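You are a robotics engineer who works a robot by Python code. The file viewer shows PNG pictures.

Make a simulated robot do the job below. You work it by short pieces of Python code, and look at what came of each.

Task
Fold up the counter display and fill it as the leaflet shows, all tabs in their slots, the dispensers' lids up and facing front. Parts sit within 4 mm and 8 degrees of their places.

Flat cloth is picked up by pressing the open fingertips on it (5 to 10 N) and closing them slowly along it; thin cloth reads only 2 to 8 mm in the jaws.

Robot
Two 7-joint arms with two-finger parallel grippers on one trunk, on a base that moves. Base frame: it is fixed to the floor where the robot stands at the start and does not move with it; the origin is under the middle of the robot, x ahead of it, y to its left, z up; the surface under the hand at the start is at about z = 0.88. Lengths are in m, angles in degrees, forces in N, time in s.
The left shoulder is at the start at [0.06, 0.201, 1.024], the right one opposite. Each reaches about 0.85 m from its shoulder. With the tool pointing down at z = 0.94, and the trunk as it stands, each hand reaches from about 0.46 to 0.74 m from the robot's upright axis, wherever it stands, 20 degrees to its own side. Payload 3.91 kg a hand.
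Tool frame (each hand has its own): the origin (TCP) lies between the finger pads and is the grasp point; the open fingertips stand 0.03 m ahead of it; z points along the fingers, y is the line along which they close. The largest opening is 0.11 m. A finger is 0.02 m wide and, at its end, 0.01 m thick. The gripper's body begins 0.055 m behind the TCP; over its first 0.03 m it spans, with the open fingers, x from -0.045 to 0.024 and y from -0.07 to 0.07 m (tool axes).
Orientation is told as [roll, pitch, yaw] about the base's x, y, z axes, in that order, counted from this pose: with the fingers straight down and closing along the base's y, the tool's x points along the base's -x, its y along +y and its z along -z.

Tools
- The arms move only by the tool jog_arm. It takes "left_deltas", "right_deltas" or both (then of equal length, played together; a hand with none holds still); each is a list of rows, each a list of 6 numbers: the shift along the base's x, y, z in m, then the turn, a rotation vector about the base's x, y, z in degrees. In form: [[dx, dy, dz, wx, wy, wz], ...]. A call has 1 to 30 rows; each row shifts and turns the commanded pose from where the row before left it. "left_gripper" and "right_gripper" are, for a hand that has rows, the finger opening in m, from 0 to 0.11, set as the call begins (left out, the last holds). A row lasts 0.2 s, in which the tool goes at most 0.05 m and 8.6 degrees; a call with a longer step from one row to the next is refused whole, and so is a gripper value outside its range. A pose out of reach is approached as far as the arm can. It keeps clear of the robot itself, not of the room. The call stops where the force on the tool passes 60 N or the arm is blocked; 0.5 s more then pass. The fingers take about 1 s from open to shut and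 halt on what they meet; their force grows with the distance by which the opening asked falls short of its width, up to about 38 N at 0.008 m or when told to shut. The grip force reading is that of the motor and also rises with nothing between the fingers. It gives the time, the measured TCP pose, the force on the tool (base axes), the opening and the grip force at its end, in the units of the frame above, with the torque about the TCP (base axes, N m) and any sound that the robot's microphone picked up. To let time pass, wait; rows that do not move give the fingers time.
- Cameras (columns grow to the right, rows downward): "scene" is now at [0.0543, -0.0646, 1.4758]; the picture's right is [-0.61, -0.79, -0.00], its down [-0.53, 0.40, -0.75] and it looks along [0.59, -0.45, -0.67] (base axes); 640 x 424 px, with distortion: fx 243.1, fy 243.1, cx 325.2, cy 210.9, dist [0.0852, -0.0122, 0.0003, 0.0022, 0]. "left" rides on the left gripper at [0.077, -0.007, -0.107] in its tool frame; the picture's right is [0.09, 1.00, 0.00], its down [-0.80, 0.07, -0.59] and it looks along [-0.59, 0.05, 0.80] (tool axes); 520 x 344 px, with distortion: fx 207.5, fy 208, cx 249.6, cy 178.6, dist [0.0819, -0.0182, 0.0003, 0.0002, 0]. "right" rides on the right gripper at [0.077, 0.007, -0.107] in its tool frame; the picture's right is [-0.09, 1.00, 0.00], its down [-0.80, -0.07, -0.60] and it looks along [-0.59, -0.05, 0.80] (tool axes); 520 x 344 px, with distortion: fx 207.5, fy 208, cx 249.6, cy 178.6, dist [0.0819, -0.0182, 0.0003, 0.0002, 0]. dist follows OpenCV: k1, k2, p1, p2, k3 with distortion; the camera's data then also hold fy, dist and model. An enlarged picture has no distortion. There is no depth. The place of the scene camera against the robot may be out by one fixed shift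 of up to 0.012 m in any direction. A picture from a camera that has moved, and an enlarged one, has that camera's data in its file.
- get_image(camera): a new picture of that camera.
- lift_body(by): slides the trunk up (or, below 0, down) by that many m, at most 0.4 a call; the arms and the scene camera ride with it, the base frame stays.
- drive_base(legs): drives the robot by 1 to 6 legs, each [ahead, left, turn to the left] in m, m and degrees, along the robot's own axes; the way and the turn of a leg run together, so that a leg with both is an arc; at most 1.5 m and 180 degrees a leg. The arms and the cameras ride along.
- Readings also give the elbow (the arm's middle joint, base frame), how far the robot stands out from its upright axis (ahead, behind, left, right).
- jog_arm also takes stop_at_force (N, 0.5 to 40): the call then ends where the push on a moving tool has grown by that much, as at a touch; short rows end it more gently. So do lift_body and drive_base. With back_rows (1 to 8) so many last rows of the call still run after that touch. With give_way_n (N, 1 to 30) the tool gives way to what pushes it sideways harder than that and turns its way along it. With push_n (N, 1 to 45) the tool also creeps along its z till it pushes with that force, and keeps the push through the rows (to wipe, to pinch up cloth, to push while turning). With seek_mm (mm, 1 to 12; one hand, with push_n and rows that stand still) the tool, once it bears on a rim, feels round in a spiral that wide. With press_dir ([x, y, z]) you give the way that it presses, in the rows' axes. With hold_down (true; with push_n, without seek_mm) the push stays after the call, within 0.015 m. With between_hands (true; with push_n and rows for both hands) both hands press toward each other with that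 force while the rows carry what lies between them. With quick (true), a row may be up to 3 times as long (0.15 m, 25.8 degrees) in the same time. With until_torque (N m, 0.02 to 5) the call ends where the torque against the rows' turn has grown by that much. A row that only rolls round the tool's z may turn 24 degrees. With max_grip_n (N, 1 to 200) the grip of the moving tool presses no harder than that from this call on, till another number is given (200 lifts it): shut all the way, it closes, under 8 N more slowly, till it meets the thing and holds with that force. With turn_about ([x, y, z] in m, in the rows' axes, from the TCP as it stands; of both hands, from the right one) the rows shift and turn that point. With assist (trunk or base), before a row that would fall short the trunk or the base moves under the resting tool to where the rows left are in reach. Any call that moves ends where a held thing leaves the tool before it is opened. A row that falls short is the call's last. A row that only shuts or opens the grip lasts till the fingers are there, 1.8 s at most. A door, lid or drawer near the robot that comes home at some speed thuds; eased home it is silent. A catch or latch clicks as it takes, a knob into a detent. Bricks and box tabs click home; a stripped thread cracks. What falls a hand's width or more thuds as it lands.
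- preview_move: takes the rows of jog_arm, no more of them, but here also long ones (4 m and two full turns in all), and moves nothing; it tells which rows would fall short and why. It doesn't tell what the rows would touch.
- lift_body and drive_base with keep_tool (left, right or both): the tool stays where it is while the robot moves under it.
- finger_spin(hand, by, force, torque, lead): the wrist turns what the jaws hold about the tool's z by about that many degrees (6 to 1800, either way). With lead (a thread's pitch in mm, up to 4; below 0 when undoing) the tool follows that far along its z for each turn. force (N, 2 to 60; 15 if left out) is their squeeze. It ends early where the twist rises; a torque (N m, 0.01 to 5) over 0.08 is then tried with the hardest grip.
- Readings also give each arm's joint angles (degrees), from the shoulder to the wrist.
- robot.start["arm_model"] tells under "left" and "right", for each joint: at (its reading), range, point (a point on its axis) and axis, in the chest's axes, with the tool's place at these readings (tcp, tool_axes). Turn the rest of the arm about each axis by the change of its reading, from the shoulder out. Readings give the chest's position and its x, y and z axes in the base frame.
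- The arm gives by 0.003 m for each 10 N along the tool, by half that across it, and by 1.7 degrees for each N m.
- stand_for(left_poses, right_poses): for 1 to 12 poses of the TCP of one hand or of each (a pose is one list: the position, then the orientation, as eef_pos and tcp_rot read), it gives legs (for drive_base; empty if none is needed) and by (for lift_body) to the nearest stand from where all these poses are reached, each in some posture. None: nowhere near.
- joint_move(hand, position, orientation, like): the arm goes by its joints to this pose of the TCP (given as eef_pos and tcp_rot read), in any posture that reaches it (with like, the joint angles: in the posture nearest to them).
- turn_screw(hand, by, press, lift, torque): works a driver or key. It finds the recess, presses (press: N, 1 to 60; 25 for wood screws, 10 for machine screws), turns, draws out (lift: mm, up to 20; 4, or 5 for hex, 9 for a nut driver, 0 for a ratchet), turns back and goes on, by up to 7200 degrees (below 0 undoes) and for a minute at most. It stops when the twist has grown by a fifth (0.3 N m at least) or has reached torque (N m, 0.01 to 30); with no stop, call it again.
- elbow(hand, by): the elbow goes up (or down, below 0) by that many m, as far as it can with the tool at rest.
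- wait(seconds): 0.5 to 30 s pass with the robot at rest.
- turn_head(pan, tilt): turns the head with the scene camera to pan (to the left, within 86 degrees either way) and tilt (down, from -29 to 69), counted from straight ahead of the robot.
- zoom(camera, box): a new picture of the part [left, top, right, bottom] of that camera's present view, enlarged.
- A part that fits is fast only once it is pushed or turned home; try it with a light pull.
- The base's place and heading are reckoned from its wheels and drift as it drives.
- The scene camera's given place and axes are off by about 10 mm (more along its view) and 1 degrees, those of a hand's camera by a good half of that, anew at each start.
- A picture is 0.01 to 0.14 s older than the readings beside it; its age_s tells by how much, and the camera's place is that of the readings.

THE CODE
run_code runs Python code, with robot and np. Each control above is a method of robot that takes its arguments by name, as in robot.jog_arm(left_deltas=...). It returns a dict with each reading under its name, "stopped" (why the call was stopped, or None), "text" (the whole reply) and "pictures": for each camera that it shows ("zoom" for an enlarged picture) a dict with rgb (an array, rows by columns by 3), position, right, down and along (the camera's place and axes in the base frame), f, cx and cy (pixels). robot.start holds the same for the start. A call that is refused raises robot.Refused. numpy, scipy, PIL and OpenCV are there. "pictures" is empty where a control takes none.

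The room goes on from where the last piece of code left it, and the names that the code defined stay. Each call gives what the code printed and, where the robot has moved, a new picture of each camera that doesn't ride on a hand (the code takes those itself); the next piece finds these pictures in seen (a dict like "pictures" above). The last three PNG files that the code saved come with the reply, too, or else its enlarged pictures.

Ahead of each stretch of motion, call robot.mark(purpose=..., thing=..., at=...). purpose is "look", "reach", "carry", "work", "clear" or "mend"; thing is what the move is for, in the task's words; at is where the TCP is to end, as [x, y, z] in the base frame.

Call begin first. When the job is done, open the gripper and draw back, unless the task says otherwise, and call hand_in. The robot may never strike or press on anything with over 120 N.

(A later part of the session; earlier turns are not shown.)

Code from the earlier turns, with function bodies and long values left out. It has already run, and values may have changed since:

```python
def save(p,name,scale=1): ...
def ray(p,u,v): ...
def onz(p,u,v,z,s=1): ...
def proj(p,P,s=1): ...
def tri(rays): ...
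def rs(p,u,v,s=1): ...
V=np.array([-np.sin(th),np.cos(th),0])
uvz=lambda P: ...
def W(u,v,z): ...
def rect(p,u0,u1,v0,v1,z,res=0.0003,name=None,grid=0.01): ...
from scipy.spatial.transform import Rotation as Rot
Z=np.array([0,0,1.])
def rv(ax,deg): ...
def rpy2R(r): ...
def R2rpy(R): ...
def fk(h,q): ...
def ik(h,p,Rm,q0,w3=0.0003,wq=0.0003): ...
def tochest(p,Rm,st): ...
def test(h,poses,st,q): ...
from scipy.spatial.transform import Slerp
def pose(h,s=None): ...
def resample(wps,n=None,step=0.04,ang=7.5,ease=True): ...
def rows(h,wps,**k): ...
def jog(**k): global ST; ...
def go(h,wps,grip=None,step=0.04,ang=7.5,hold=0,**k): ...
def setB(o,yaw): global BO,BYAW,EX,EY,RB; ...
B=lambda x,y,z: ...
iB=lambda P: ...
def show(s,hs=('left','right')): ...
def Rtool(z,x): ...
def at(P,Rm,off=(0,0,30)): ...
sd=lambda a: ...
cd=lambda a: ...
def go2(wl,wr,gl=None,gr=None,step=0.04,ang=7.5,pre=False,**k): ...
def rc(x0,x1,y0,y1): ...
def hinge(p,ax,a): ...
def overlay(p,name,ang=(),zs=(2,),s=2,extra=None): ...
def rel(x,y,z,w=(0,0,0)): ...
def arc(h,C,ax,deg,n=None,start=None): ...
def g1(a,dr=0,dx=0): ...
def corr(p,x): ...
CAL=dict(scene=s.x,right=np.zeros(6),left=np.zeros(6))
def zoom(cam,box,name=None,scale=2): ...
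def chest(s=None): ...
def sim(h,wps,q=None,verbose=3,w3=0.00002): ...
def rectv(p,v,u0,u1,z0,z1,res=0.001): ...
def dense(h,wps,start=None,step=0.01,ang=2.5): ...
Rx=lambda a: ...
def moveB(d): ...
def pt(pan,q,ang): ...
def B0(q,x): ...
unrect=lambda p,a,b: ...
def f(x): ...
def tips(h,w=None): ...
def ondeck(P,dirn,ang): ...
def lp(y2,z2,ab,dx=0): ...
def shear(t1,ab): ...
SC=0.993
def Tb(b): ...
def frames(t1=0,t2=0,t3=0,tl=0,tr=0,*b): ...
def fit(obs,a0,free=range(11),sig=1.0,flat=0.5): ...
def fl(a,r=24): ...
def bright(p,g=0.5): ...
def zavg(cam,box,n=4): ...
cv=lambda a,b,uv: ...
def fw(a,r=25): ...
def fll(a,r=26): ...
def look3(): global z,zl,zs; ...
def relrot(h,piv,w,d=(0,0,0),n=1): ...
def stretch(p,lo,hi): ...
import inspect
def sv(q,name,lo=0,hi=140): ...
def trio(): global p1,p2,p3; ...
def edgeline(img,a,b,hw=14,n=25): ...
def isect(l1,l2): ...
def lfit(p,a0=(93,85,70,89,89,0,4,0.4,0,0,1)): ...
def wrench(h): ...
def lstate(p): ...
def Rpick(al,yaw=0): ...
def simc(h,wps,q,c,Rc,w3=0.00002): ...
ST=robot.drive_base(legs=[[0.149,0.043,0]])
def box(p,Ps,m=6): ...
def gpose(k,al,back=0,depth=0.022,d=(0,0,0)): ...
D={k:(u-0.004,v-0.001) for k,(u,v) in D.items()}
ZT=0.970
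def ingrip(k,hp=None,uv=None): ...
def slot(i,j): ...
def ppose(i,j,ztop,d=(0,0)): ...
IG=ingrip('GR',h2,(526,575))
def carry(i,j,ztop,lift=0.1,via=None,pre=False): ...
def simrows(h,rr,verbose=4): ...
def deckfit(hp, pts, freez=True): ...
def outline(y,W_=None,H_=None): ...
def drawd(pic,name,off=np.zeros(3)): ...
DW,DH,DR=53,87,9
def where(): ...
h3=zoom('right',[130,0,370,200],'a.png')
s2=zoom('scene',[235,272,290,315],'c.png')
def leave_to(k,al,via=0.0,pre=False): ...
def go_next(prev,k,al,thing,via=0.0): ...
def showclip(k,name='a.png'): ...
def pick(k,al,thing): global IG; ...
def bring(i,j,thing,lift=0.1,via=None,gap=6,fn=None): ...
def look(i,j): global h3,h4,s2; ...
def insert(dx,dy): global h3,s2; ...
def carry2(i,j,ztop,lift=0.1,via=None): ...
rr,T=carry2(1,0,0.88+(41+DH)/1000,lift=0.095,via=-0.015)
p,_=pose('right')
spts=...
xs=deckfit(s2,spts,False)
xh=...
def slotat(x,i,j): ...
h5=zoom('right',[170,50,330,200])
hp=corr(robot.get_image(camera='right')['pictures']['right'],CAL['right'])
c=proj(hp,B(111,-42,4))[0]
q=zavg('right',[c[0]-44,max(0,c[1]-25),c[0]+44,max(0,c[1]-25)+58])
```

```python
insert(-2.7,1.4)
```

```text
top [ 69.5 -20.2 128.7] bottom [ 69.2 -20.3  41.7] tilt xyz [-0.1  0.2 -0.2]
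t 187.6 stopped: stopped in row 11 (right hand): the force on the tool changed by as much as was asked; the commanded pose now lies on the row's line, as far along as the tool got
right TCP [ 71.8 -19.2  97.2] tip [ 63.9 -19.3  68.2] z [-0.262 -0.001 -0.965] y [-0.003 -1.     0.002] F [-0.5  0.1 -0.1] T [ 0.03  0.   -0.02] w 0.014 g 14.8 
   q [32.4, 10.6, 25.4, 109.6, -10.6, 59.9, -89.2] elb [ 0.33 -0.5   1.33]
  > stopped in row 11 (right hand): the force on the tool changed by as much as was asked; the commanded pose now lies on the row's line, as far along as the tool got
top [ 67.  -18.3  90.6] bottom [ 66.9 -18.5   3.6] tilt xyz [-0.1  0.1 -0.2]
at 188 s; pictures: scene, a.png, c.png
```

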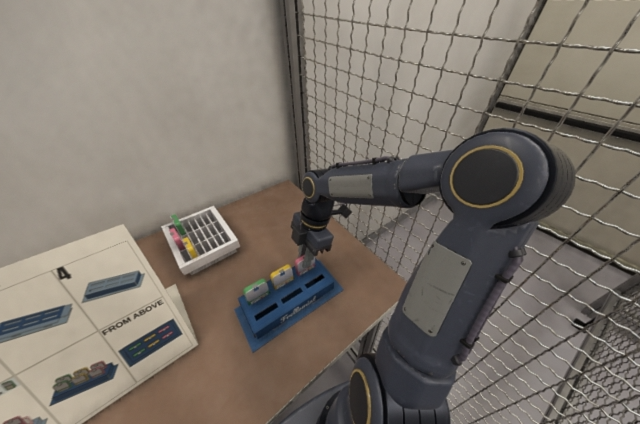

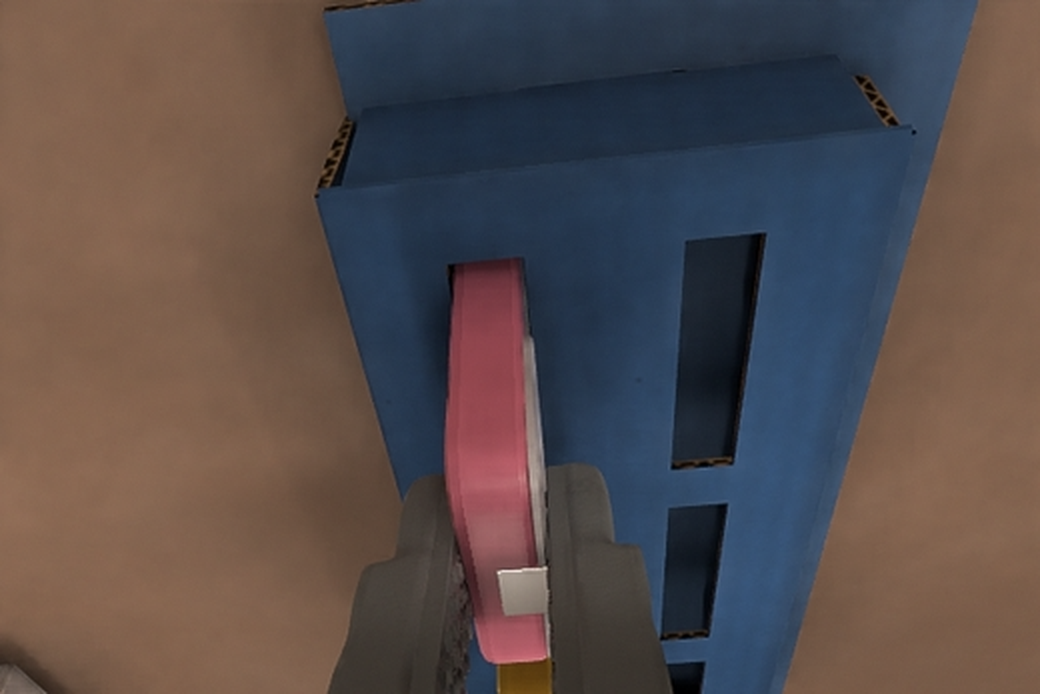

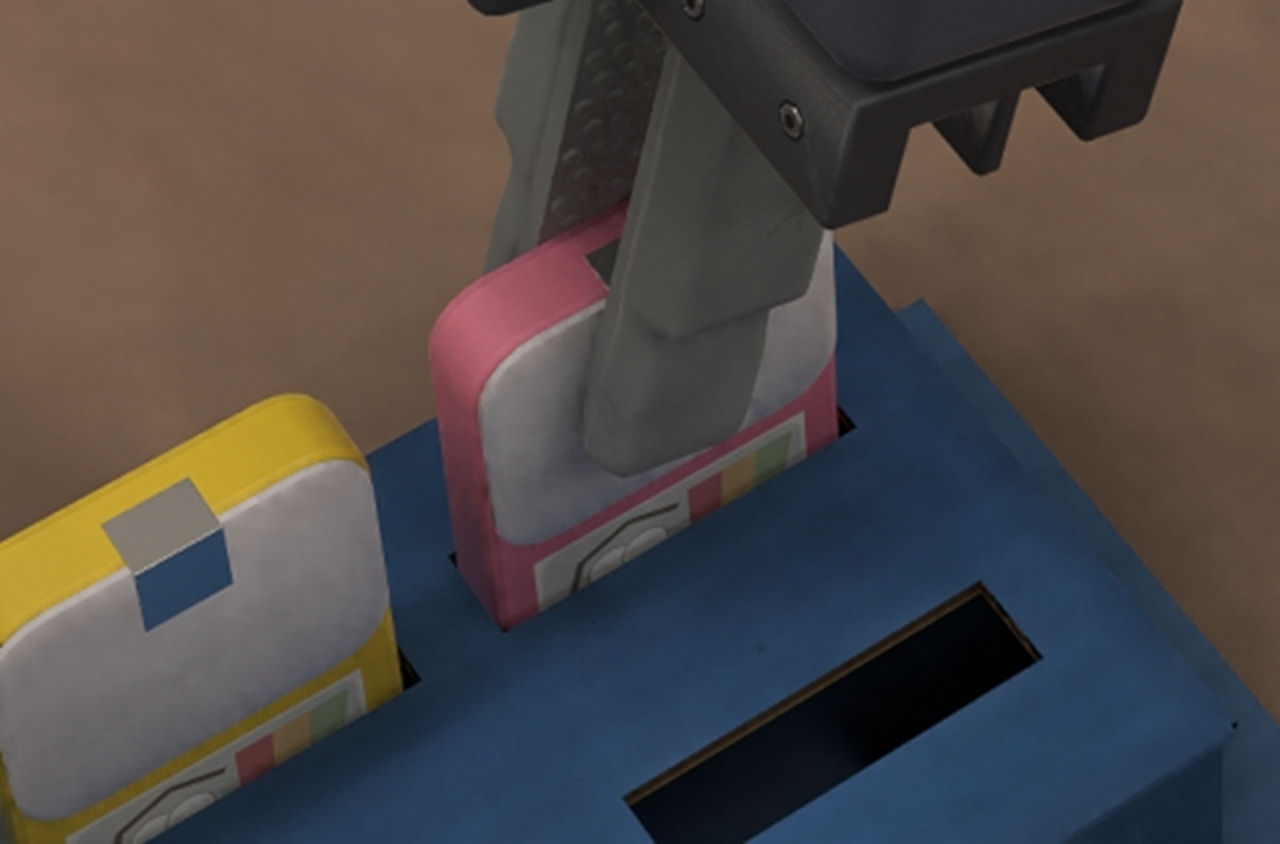

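```python
def leafdist(P):
    u,v,z=uvz(P); a=np.array([0.62,0.88]); b=np.array([0.78,1.15]); t=np.clip((np.array([u,z])-a)@(b-a)/((b-a)@(b-a)),0,1)
    return np.hypot(np.linalg.norm(np.array([u,z])-a-t*(b-a)),max(0,-0.141-v))
def room(poses,q=None):
    c,Rc=chest(); q=np.array(ST['right_joint angles'] if q is None else q); best={}
    for n_,(p,Rm) in enumerate(poses):
        q,e,er=ik('right',Rc.T@(p-c),Rc.T@Rm,q,w3=0.00002); J=fk('right',q)[2]@Rc.T+c
        S=[('rail',p+Rm@np.array([x,y,z])/1000,0.0) for x in(-24,24) for y in(-55,55) for z in(-55,-75,-110)]+[('box',p+Rm@np.array([-45,y,z])/1000,0.0) for y in(-30,30) for z in(-70,-120)]+[('cam',p+Rm@np.array([85,7,-115])/1000,0.03)]+[('wrist',p-Rm[:,2]*d_,0.06) for d_ in(0.13,0.17,0.205)]+[('arm',J[5]+(J[4]-J[5])*s_,0.055) for s_ in(0.2,0.4,0.6,0.8,1)]
        for nm,P,r_ in S:
            d_=leafdist(P)-r_
            if d_<best.get(nm,(9,))[0]: best[nm]=(round(float(d_),3),n_)
        best['err']=max(best.get('err',0),round(float(e),4)); best['q4']=min(best.get('q4',999),round(float(q[3])))
    print(best); return q
def cum(rr,start=None):
    p,Rm=start or pose('right'); out=[]
    for r_ in rr:
        p=p+r_[:3]; Rm=Rot.from_rotvec(np.radians(r_[3:])).as_matrix()@Rm; out.append((p,Rm))
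    return out
for k,al in[('YL',0),('PL',15),('PL',12),('GL',30)]:
    r1,r2,P1,w=leave_to(k,al,-0.03); g=gpose(k,al); print(k,al,len(r1+r2)); room(cum(r1+r2)+[g,(g[0]+Z*0.04,g[1]),(g[0]+Z*0.075,g[1])])
```

```text
YL 0 18
{'rail': (0.04, 16), 'box': (0.099, 14), 'cam': (0.028, 18), 'wrist': (0.029, 19), 'arm': (0.039, 18), 'err': 0, 'q4': 32}
PL 15 18
{'rail': (0.043, 15), 'box': (0.095, 14), 'cam': (0.009, 20), 'wrist': (0.021, 18), 'arm': (0.02, 18), 'err': 0, 'q4': 29}
PL 12 18
{'rail': (0.048, 15), 'box': (0.101, 14), 'cam': (0.01, 20), 'wrist': (0.031, 18), 'arm': (0.024, 18), 'err': 0, 'q4': 20}
GL 30 18
{'rail': (0.076, 15), 'box': (0.114, 14), 'cam': (0.05, 20), 'wrist': (0.028, 17), 'arm': (0.031, 18), 'err': 0, 'q4': 34}
at 188 s; pictures: none, as the robot has not moved
```

```python
go_next('pink dispenser','YL',2,'yellow dispenser',via=-0.03)
h1=showclip('YL'); s1=zoom('scene',[80,130,260,290],'b.png')
```

```text
every row is in reach
t 192.6 stopped: None
right TCP [-160.5  198.1  133.1] tip [-160.6  199.1  103.1] z [-0.004  0.035 -0.999] y [-0.998 -0.06   0.002] F [-1.3 -0.6  0.2] T [ 0.01 -0.02  0.05] w 0.0278 g 0.0 
   q [-17.9, 56.9, 10.0, 43.9, -27.4, 86.6, 26.3] elb [ 0.55 -0.34  1.23]
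at 193 s; pictures: scene, a.png, b.png
```

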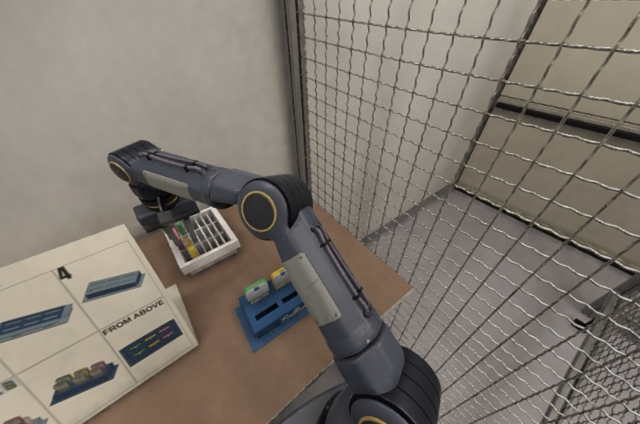

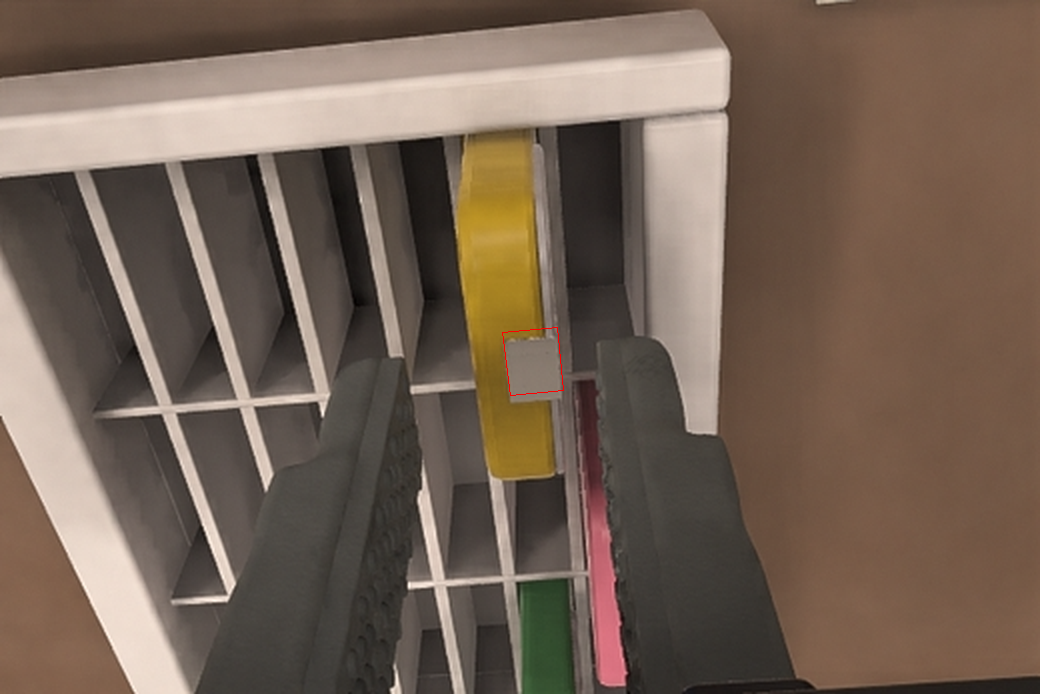

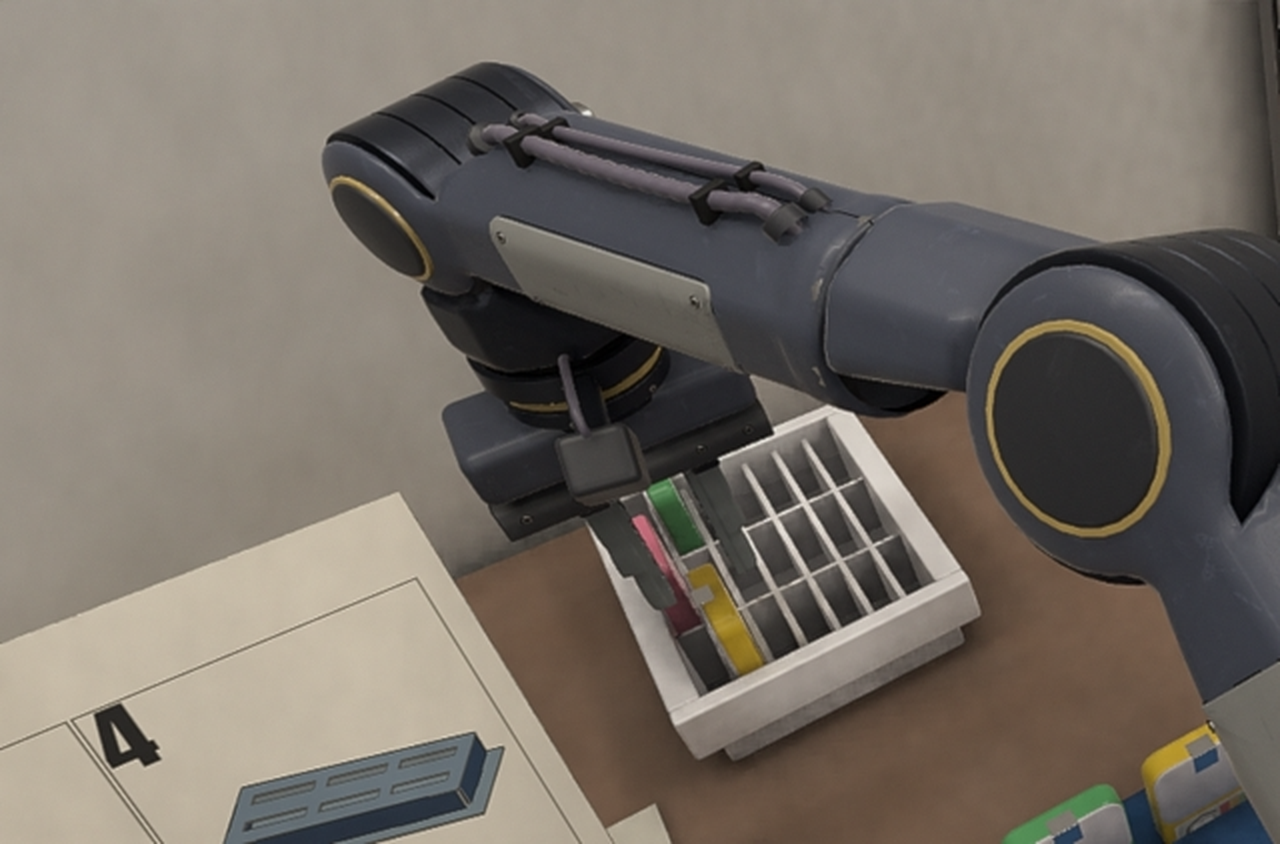

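```python
def carry3(i,j,ztop,lift=0.105,via=None):
    p,Rm=pose('right'); T=ppose(i,j,ztop); sl=Slerp([0,1],Rot.from_matrix([Rm,T[1]])); R_=lambda s: sl([s]).as_matrix()[0]
    zh=p[2]+lift; P1=p+Z*0.056; P2=p+Z*0.072-V*0.012
    def mid(s,z,k=0):
        P=P2+(T[0]-P2)*s+V*(via or 0)*k; P[2]=z; return P
    rr=resample([(p,Rm),(p+Z*0.008,Rm)],n=1)+resample([(p+Z*0.008,Rm),(P1,Rm)],n=2)+resample([(P1,Rm),(P2,Rm)],n=1)
    P6=mid(1,zh-0.012)
    r2=resample([(P2,Rm),(mid(0.06,p[2]+0.082,0.6),R_(0.06)),(mid(0.2,p[2]+0.093,1),R_(0.22)),(mid(0.5,zh,0.85),R_(0.56)),(mid(0.94,zh,0.08),R_(0.99))],step=0.045,ang=8.2,ease=False)+resample([(mid(0.94,zh,0.08),R_(0.99)),(P6,R_(1))],n=1)
    return rr+r2+resample([(P6,R_(1)),(T[0]+Z*0.009,T[1])],n=2)+resample([(T[0]+Z*0.009,T[1]),T],n=1),T
DK=np.array([0.8,9.5,0.05])
pick('YL',2,'yellow dispenser'); IG[0][1]=-0.0009
rr,T=carry3(0,1,0.88+(41+DH)/1000,via=-0.03); room(cum(rr)); simrows('right',rr)
p,_=pose('right'); print(np.round([iB(p+c) for c in np.cumsum(np.array(rr)[:,:3],0)]).tolist())
h2=zoom('right',[170,50,330,200]); drawd(h2,'a.png')
```

```text
t 193.8 stopped: None
right TCP [-161.1  200.4   97.7] tip [-161.1  201.4   67.7] z [-0.002  0.031 -1.   ] y [-0.999 -0.049  0.   ] F [-0.7 -0.7  0.1] T [-0.09  0.01  0.02] w 0.0278 g 0.0 
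   q [-16.8, 58.2, 9.3, 47.6, -27.5, 81.7, 27.6] elb [ 0.55 -0.34  1.22]
t 195.7 stopped: None
right TCP [-162.3  200.    98.5] tip [-162.4  200.9   68.5] z [-0.003  0.03  -1.   ] y [-0.999 -0.049  0.002] F [ 0.3 -0.2  0.9] T [-0.02  0.02  0.03] w 0.0132 g 16.1 
   q [-16.8, 58.4, 9.3, 47.1, -27.4, 82.0, 27.5] elb [ 0.55 -0.34  1.22]
  > left_mean force: [0.21, -0.22, 0.1]
  > right_mean force: [0.03, -0.06, 0.1]
[ 0.4 -1.6  8.5]
{'rail': (0.036, 2), 'box': (0.096, 6), 'cam': (0.025, 0), 'wrist': (0.025, 0), 'arm': (0.041, 0), 'err': 0, 'q4': 37}
0 [-17.  58.   9.  46. -27.  83.  27.] err 0.000 0.0 elbow [ 0.555 -0.341  1.22 ]
4 [-15.  49.  11.  48. -27.  90.  17.] err 0.000 0.0 elbow [ 0.525 -0.371  1.256]
8 [ -7.  30.  18.  74. -27.  84. -12.] err 0.000 0.0 elbow [ 0.447 -0.438  1.306]
12 [  1.  13.  23.  95. -23.  80. -44.] err 0.000 0.0 elbow [ 0.354 -0.47   1.334]
16 [  5.   2.  22. 111. -19.  73. -64.] err 0.000 0.0 elbow [ 0.29  -0.471  1.342]
18 [  6.   4.  21. 116. -21.  67. -63.] err 0.000 0.0 elbow [ 0.302 -0.472  1.341]
[[-162.0, 200.0, 107.0], [-162.0, 200.0, 130.0], [-162.0, 200.0, 154.0], [-150.0, 201.0, 170.0], [-119.0, 181.0, 182.0], [-100.0, 161.0, 188.0], [-85.0, 140.0, 193.0], [-74.0, 119.0, 196.0], [-63.0, 97.0, 199.0], [-52.0, 76.0, 203.0], [-43.0, 52.0, 204.0], [-33.0, 28.0, 204.0], [-24.0, 3.0, 204.0], [-15.0, -22.0, 204.0], [-6.0, -47.0, 204.0], [1.0, -63.0, 192.0], [1.0, -63.0, 169.0], [1.0, -63.0, 146.0], [1.0, -63.0, 137.0]]
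at 196 s; pictures: scene, a.png
```

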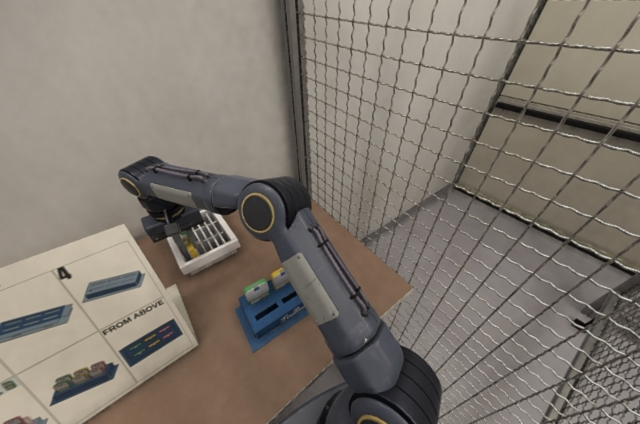

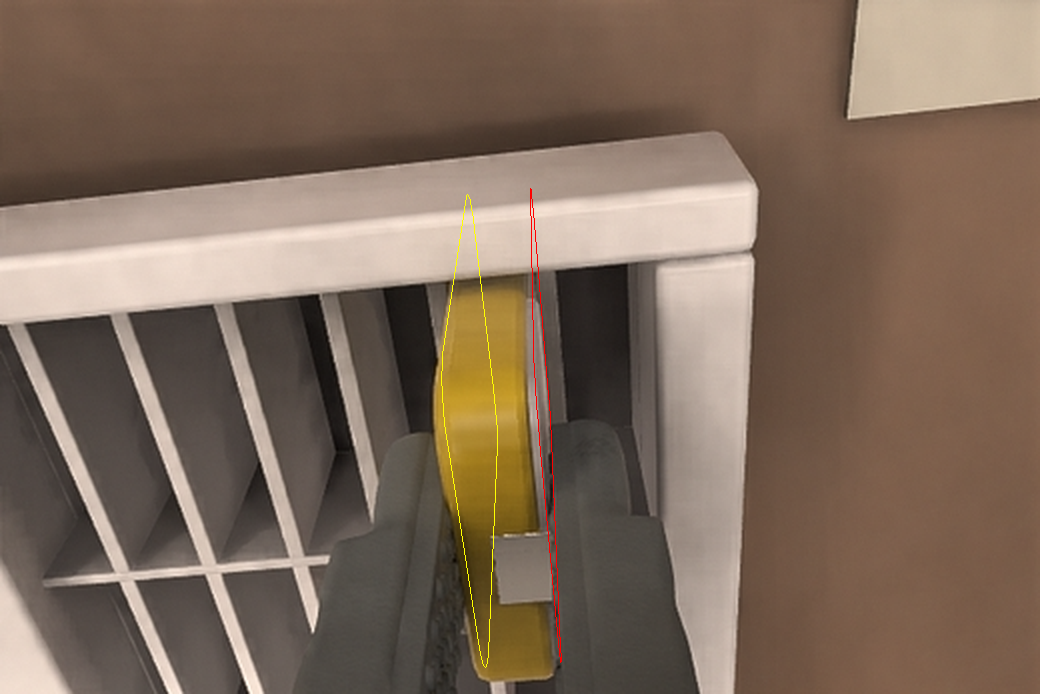

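```python
def refine(hp,uv,y):
    p,Rm=pose('right'); o=Rm.T@(onz(hp,*uv,ZT,2)-p); print('in grip',np.round(IG[0]*1000,1),'->',np.round(o*1000,1)); IG[0][0]=o[0]; IG[0][2]=o[2]; IG[0][1]=y
refine(h2,(524,569),-0.0018)
bring(0,1,'yellow dispenser',lift=0.105,via=-0.03,fn=carry3)
```

```text
in grip [ 0.4 -0.9  8.5] -> [-2.6  1.2  8.6]
19 every row is in reach
t 199.9 stopped: None
right TCP [  5.6 -63.8 136.6] tip [  4.6 -63.8 106.6] z [-0.035 -0.002 -0.999] y [ 0.002 -1.     0.002] F [-0.3  0.1 -1.1] T [ 0.   -0.01  0.03] w 0.0132 g 15.9 
   q [9.4, 4.0, 23.7, 115.5, -20.8, 66.9, -63.6] elb [ 0.3  -0.48  1.34]
top [  2.7 -62.  128.1] bottom [  2.3 -62.2  41.1] tilt xyz [-0.1  0.3  0.1]
slot [  0.9 -62.   35. ]
at 200 s; pictures: scene, a.png, b.png, c.png
```

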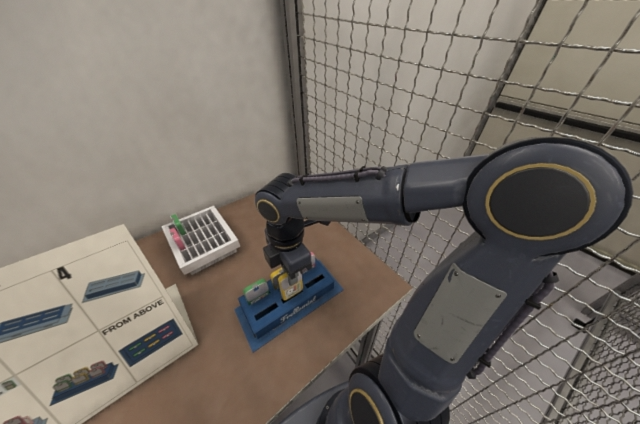

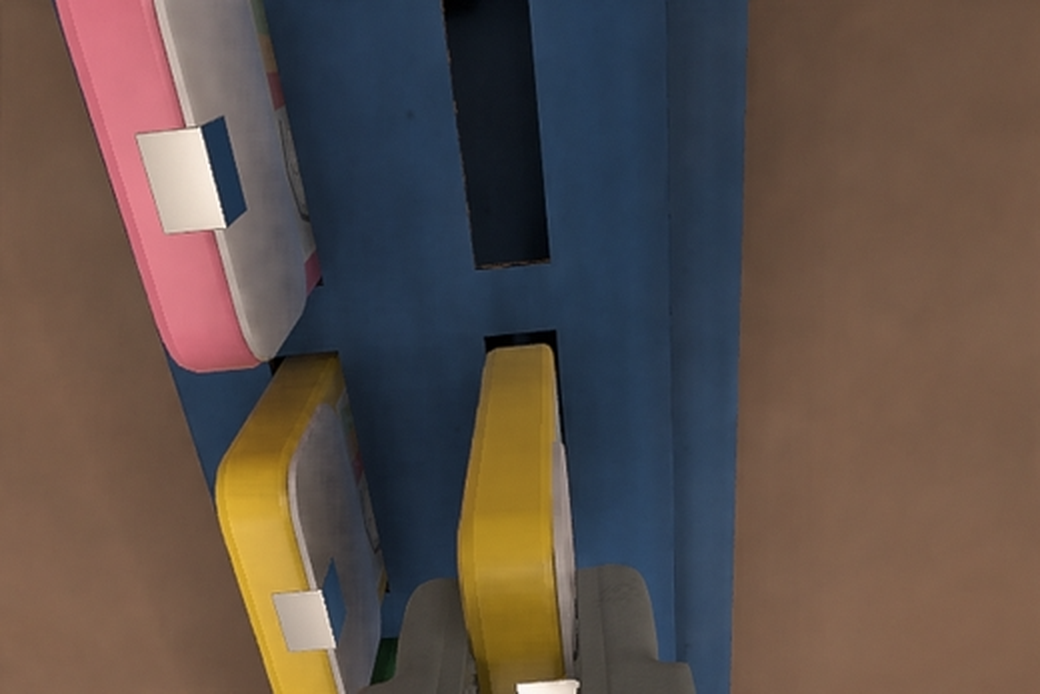

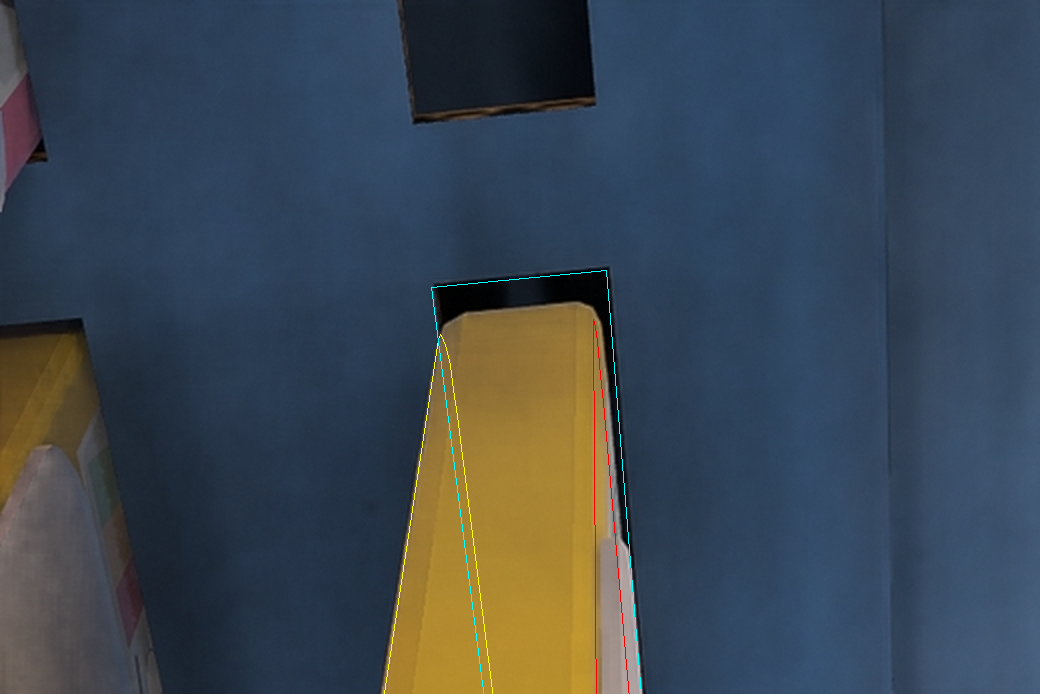

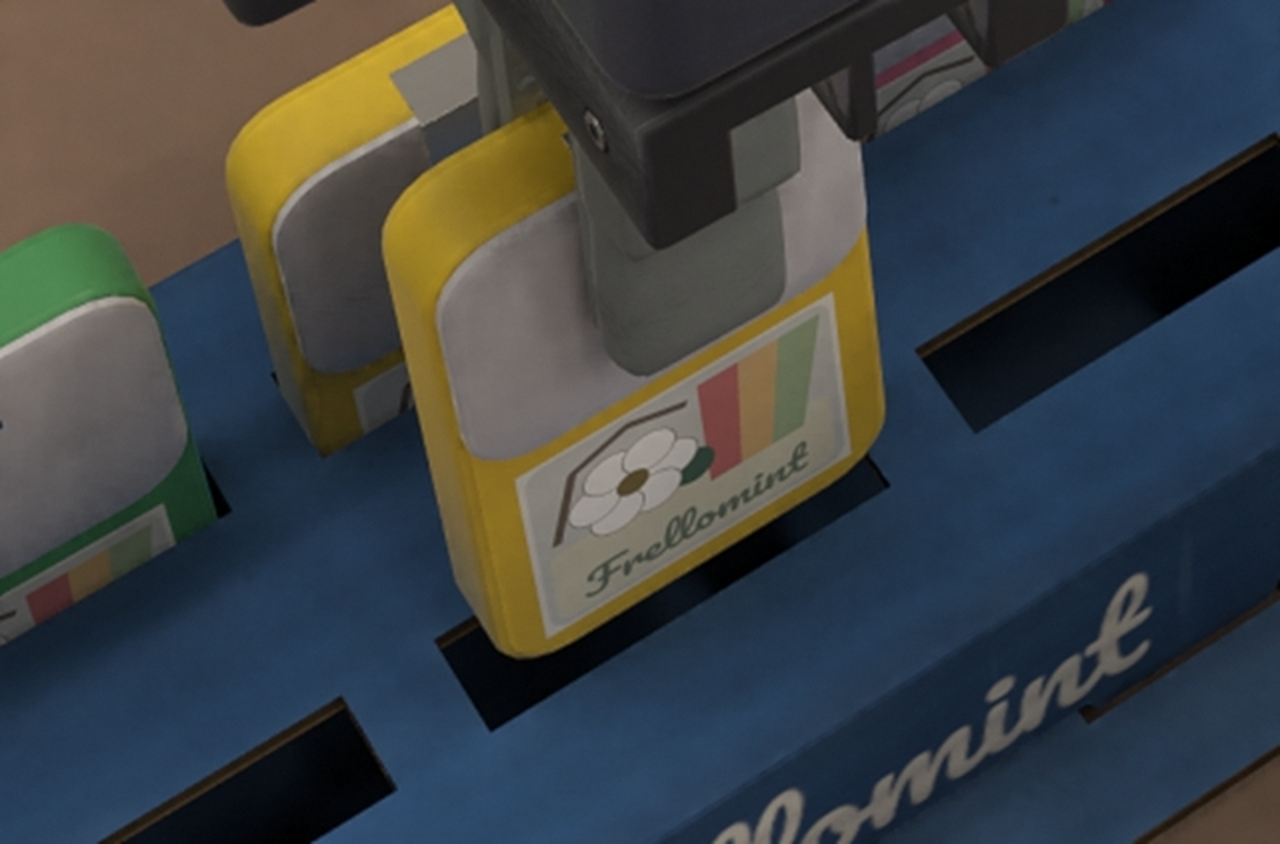

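```python
insert(-2.3,-0.1)
```

```text
top [  2.7 -62.  128.1] bottom [  2.3 -62.2  41.1] tilt xyz [-0.1  0.3  0.1]
t 202.6 stopped: stopped in row 11 (right hand): the force on the tool changed by as much as was asked; the commanded pose now lies on the row's line, as far along as the tool got
right TCP [  3.9 -63.3  97.4] tip [  2.9 -63.4  67.4] z [-0.035 -0.004 -0.999] y [ 0.002 -1.     0.003] F [ 0.1  0.4 -1.1] T [ 0.04 -0.02  0.03] w 0.0132 g 15.6 
   q [9.7, 7.6, 22.6, 119.7, -23.9, 59.7, -61.0] elb [ 0.32 -0.48  1.33]
  > stopped in row 11 (right hand): the force on the tool changed by as much as was asked; the commanded pose now lies on the row's line, as far along as the tool got
top [  1.  -61.5  88.9] bottom [  0.6 -61.8   1.9] tilt xyz [-0.2  0.3  0.1]
at 203 s; pictures: scene, a.png, c.png
```

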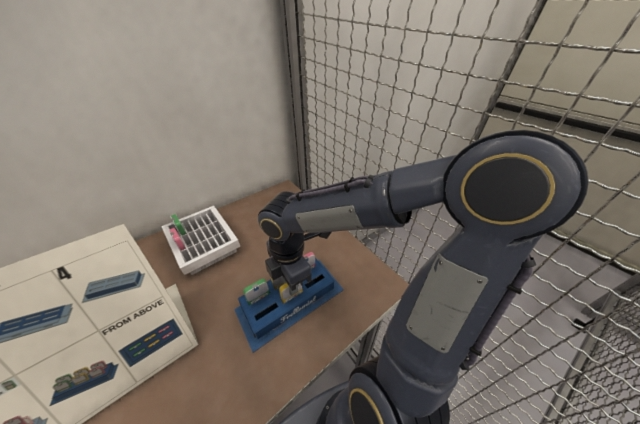

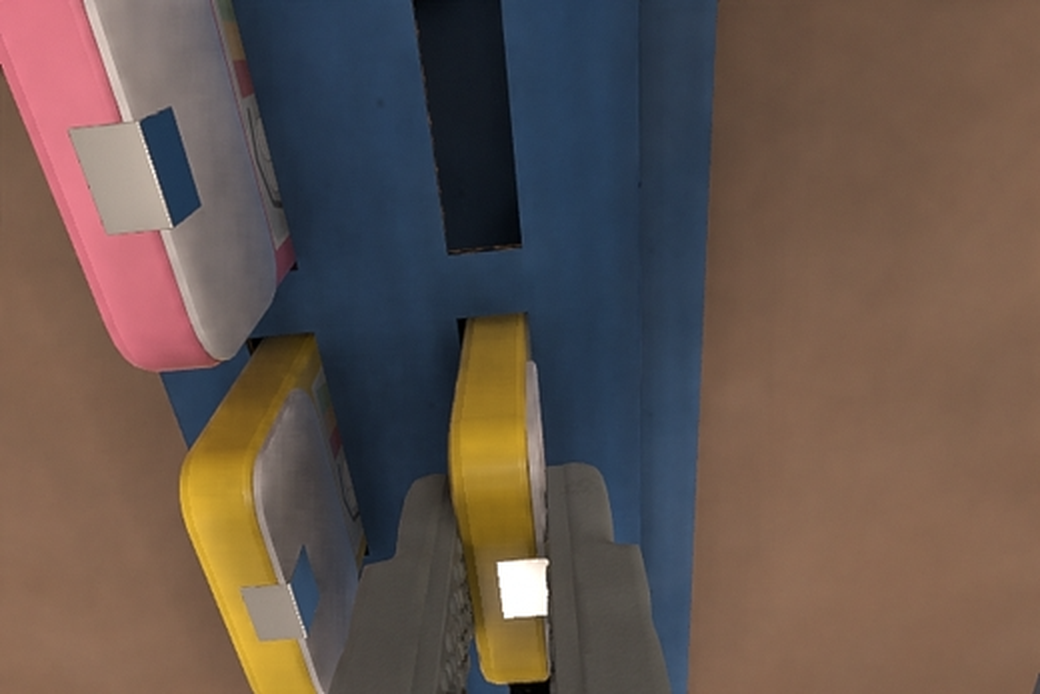

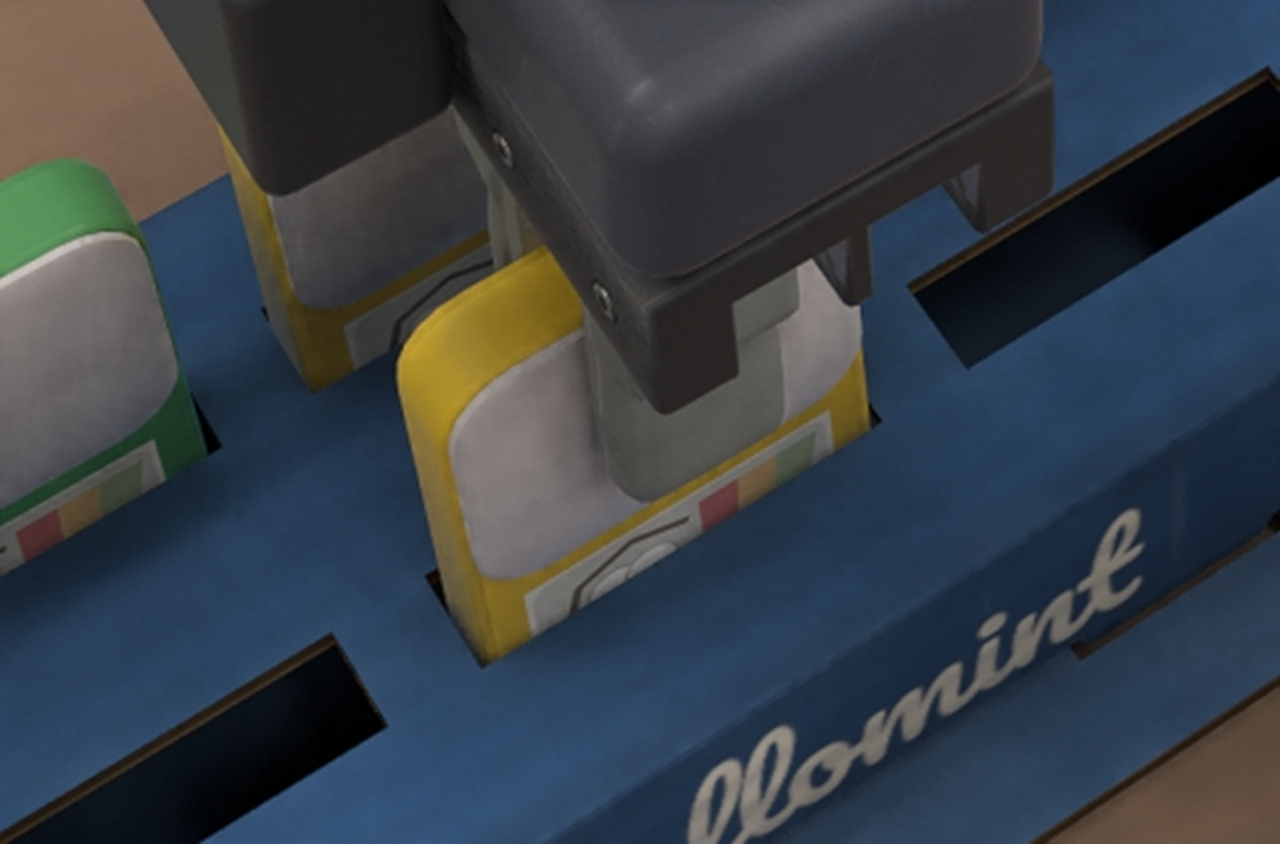

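```python
r1,r2,P1,w=leave_to('PL',14,-0.04); g=gpose('PL',14); room(cum(r1+r2)+[g,(g[0]+Z*0.056,g[1])])
go_next('yellow dispenser','PL',14,'pink dispenser',via=-0.04)
h1=showclip('PL'); s1=zoom('scene',[80,130,260,290],'b.png')
```

```text
{'rail': (0.041, 15), 'box': (0.083, 13), 'cam': (0.012, 19), 'wrist': (0.025, 18), 'arm': (0.021, 18), 'err': 0, 'q4': 30}
every row is in reach
t 207.3 stopped: None
right TCP [-184.1  244.2  131.8] tip [-184.2  251.4  102.7] z [-0.006  0.24  -0.971] y [-0.999 -0.051 -0.007] F [-0.1  0.4  0.5] T [ 0.05  0.02 -0.02] w 0.0276 g 0.0 
   q [-21.0, 60.4, 6.1, 39.5, -30.2, 76.7, 27.4] elb [ 0.55 -0.32  1.22]
at 207 s; pictures: scene, a.png, b.png
```

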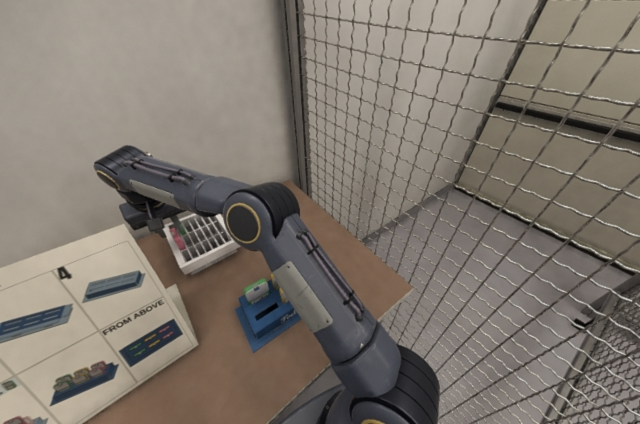

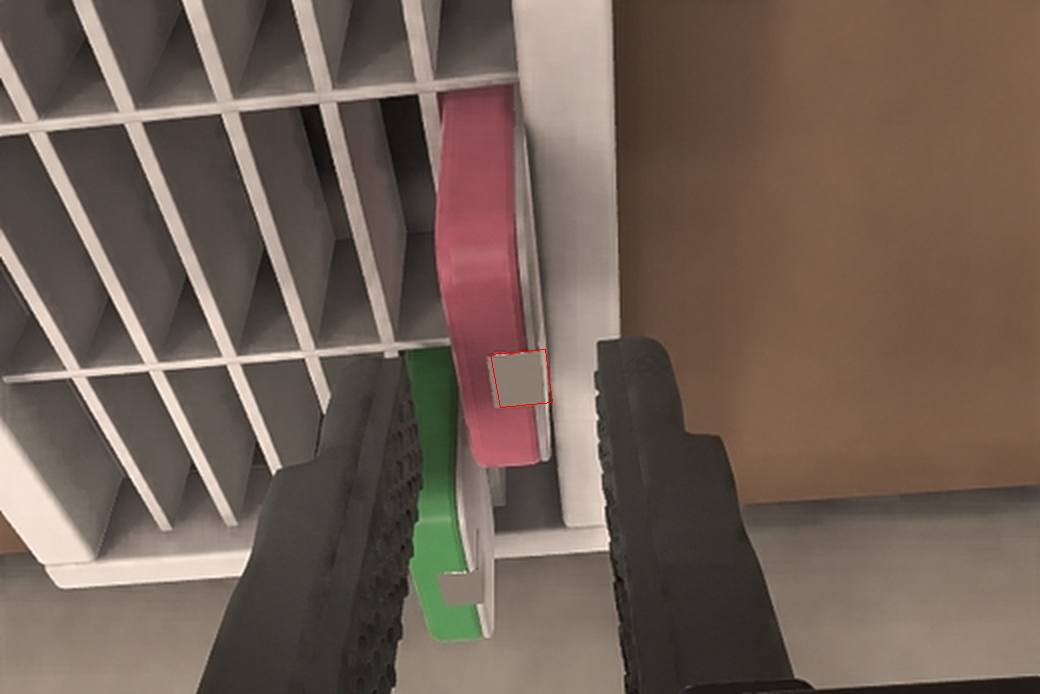

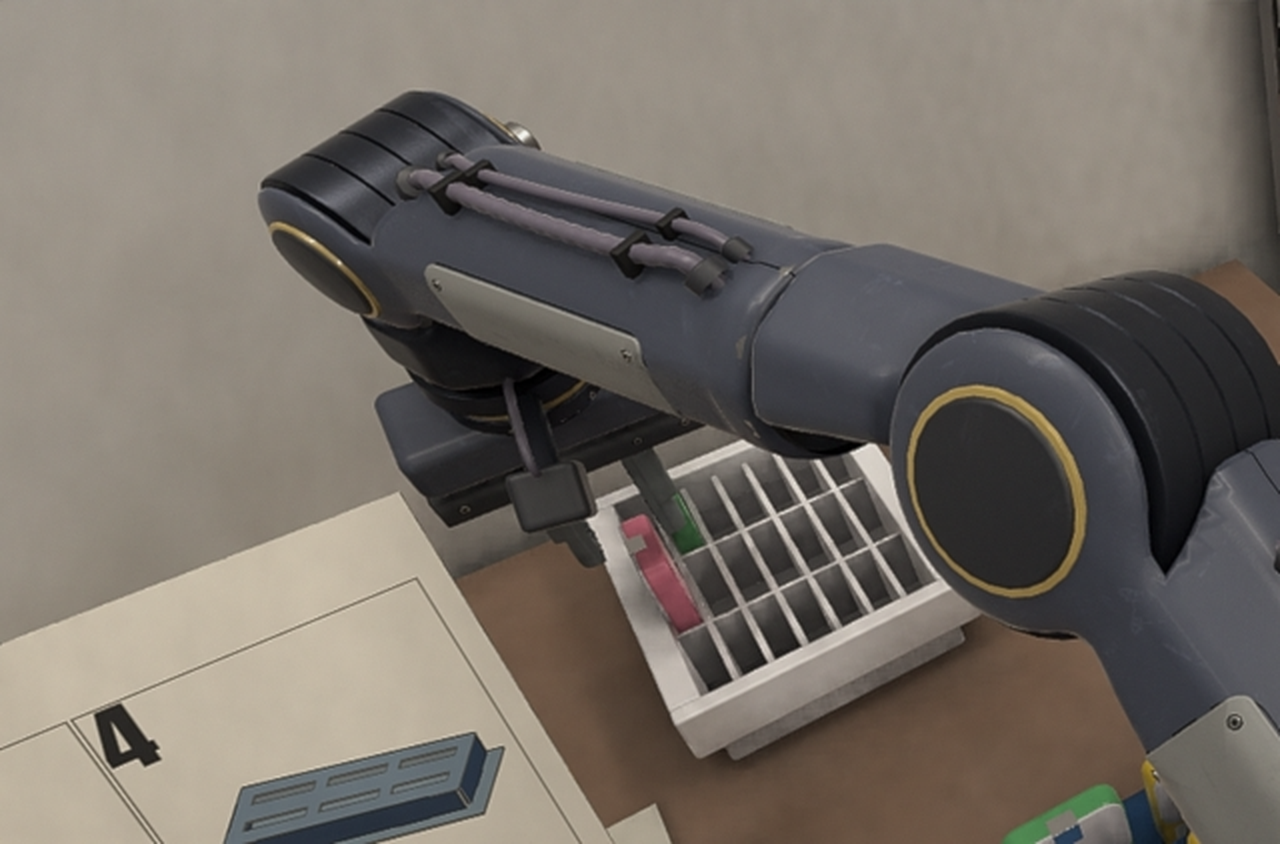

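```python
exec(inspect.getsource(carry3).replace("P2=p+Z*0.072-V*0.012","P2=p+Z*0.074-V*0.009-U*0.005").replace("def carry3","def carry4"))
pick('PL',14,'pink dispenser'); IG[0][1]=-0.0016
rr,T=carry4(1,1,0.88+(41+DH)/1000,via=-0.02); room(cum(rr)); simrows('right',rr)
p,_=pose('right'); print(np.round([iB(p+c) for c in np.cumsum(np.array(rr)[:,:3],0)]).tolist())
h2=zoom('right',[170,50,330,200]); drawd(h2,'a.png')
```

```text
t 208.5 stopped: None
right TCP [-183.3  256.    96.6] tip [-183.7  263.2   67.5] z [-0.013  0.242 -0.97 ] y [-0.999 -0.054  0.   ] F [-0.3 -0.  -0.2] T [0.02 0.02 0.04] w 0.0276 g 0.2 
   q [-19.4, 63.0, 5.8, 40.2, -30.2, 72.7, 27.1] elb [ 0.56 -0.32  1.2 ]
t 210.2 stopped: None
right TCP [-183.8  256.3   96.6] tip [-184.3  263.4   67.5] z [-0.015  0.238 -0.971] y [-0.998 -0.061  0.   ] F [-0.1 -0.4  0.3] T [ 0.   -0.01  0.03] w 0.0138 g 14.3 
   q [-19.3, 63.2, 5.9, 39.9, -30.1, 72.9, 26.6] elb [ 0.56 -0.32  1.2 ]
  > left_mean force: [-0.08, -0.18, -0.01]
  > right_mean force: [0.0, -0.01, 0.06]
[-0.6 -1.6  7. ]
{'rail': (0.05, 4), 'box': (0.102, 6), 'cam': (0.013, 2), 'wrist': (0.029, 0), 'arm': (0.024, 0), 'err': 0, 'q4': 29}
0 [-19.  64.   6.  38. -30.  75.  26.] err 0.000 0.0 elbow [ 0.565 -0.316  1.2  ]
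4 [-18.  52.   8.  45. -29.  79.  17.] err 0.000 0.0 elbow [ 0.531 -0.355  1.249]
8 [ -3.  28.  18.  77. -23.  71. -16.] err 0.000 0.0 elbow [ 0.435 -0.451  1.308]
12 [ 13.   8.  21.  96. -11.  73. -61.] err 0.000 0.0 elbow [ 0.324 -0.479  1.335]
16 [ 20.  -3.  14. 110.  -6.  72. -91.] err 0.000 0.0 elbow [ 0.261 -0.463  1.344]
18 [ 20.  -1.  13. 114.  -6.  65. -92.] err 0.000 0.0 elbow [ 0.273 -0.468  1.342]
[[-184.0, 256.0, 105.0], [-184.0, 256.0, 129.0], [-184.0, 256.0, 153.0], [-174.0, 252.0, 171.0], [-142.0, 228.0, 180.0], [-118.0, 203.0, 186.0], [-97.0, 178.0, 191.0], [-78.0, 153.0, 194.0], [-59.0, 128.0, 198.0], [-40.0, 102.0, 201.0], [-21.0, 74.0, 202.0], [-1.0, 44.0, 202.0], [18.0, 15.0, 202.0], [38.0, -15.0, 202.0], [58.0, -44.0, 202.0], [71.0, -64.0, 190.0], [71.0, -64.0, 167.0], [71.0, -64.0, 144.0], [71.0, -64.0, 135.0]]
at 210 s; pictures: scene, a.png
```

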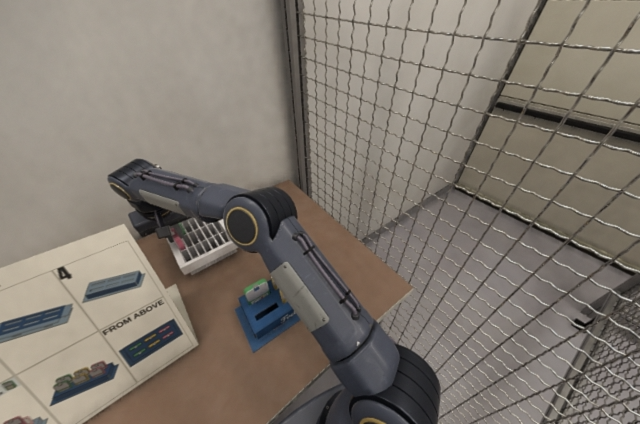

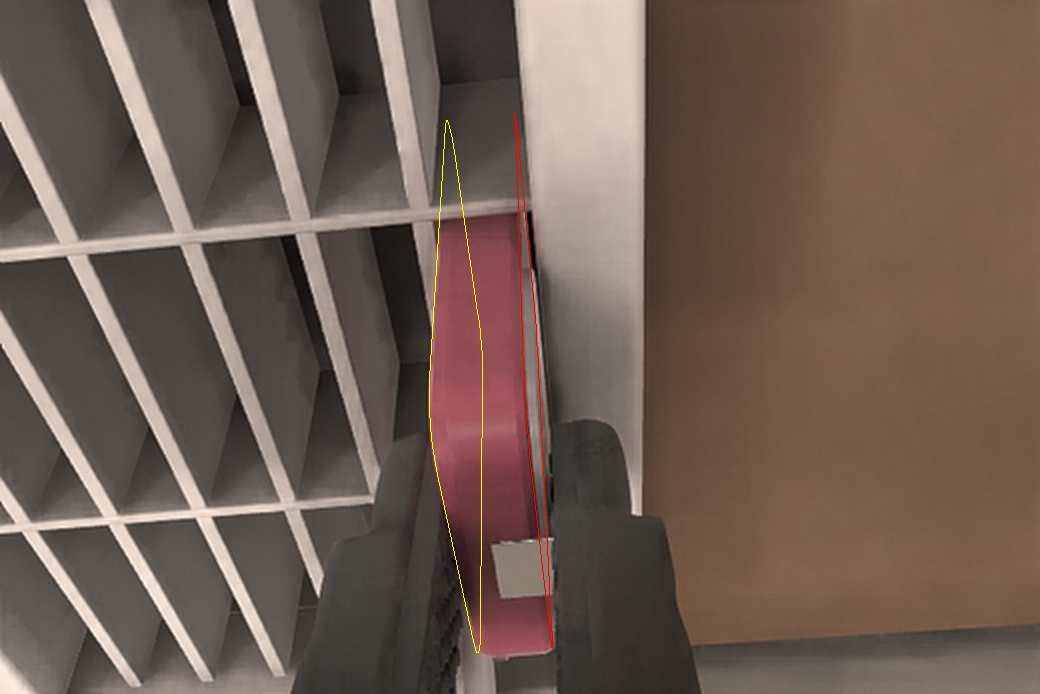

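```python
IG[0][1]=-0.0014
bring(1,1,'pink dispenser',lift=0.105,via=-0.02,fn=carry4)
```

```text
19 every row is in reach
t 214.3 stopped: None
right TCP [ 72.8 -65.3 135.8] tip [ 65.5 -65.4 106.7] z [-0.24  -0.004 -0.971] y [ 0.001 -1.     0.003] F [ 0.  -0.1 -0.1] T [-0.   -0.02 -0.04] w 0.0137 g 14.8 
   q [24.4, -0.9, 16.6, 113.9, -6.3, 65.7, -92.5] elb [ 0.27 -0.47  1.34]
top [ 70.5 -63.9 129.2] bottom [ 70.3 -64.2  42.2] tilt xyz [-0.2  0.1  0.1]
slot [ 68.4 -61.9  35. ]
at 214 s; pictures: scene, a.png, b.png, c.png
```

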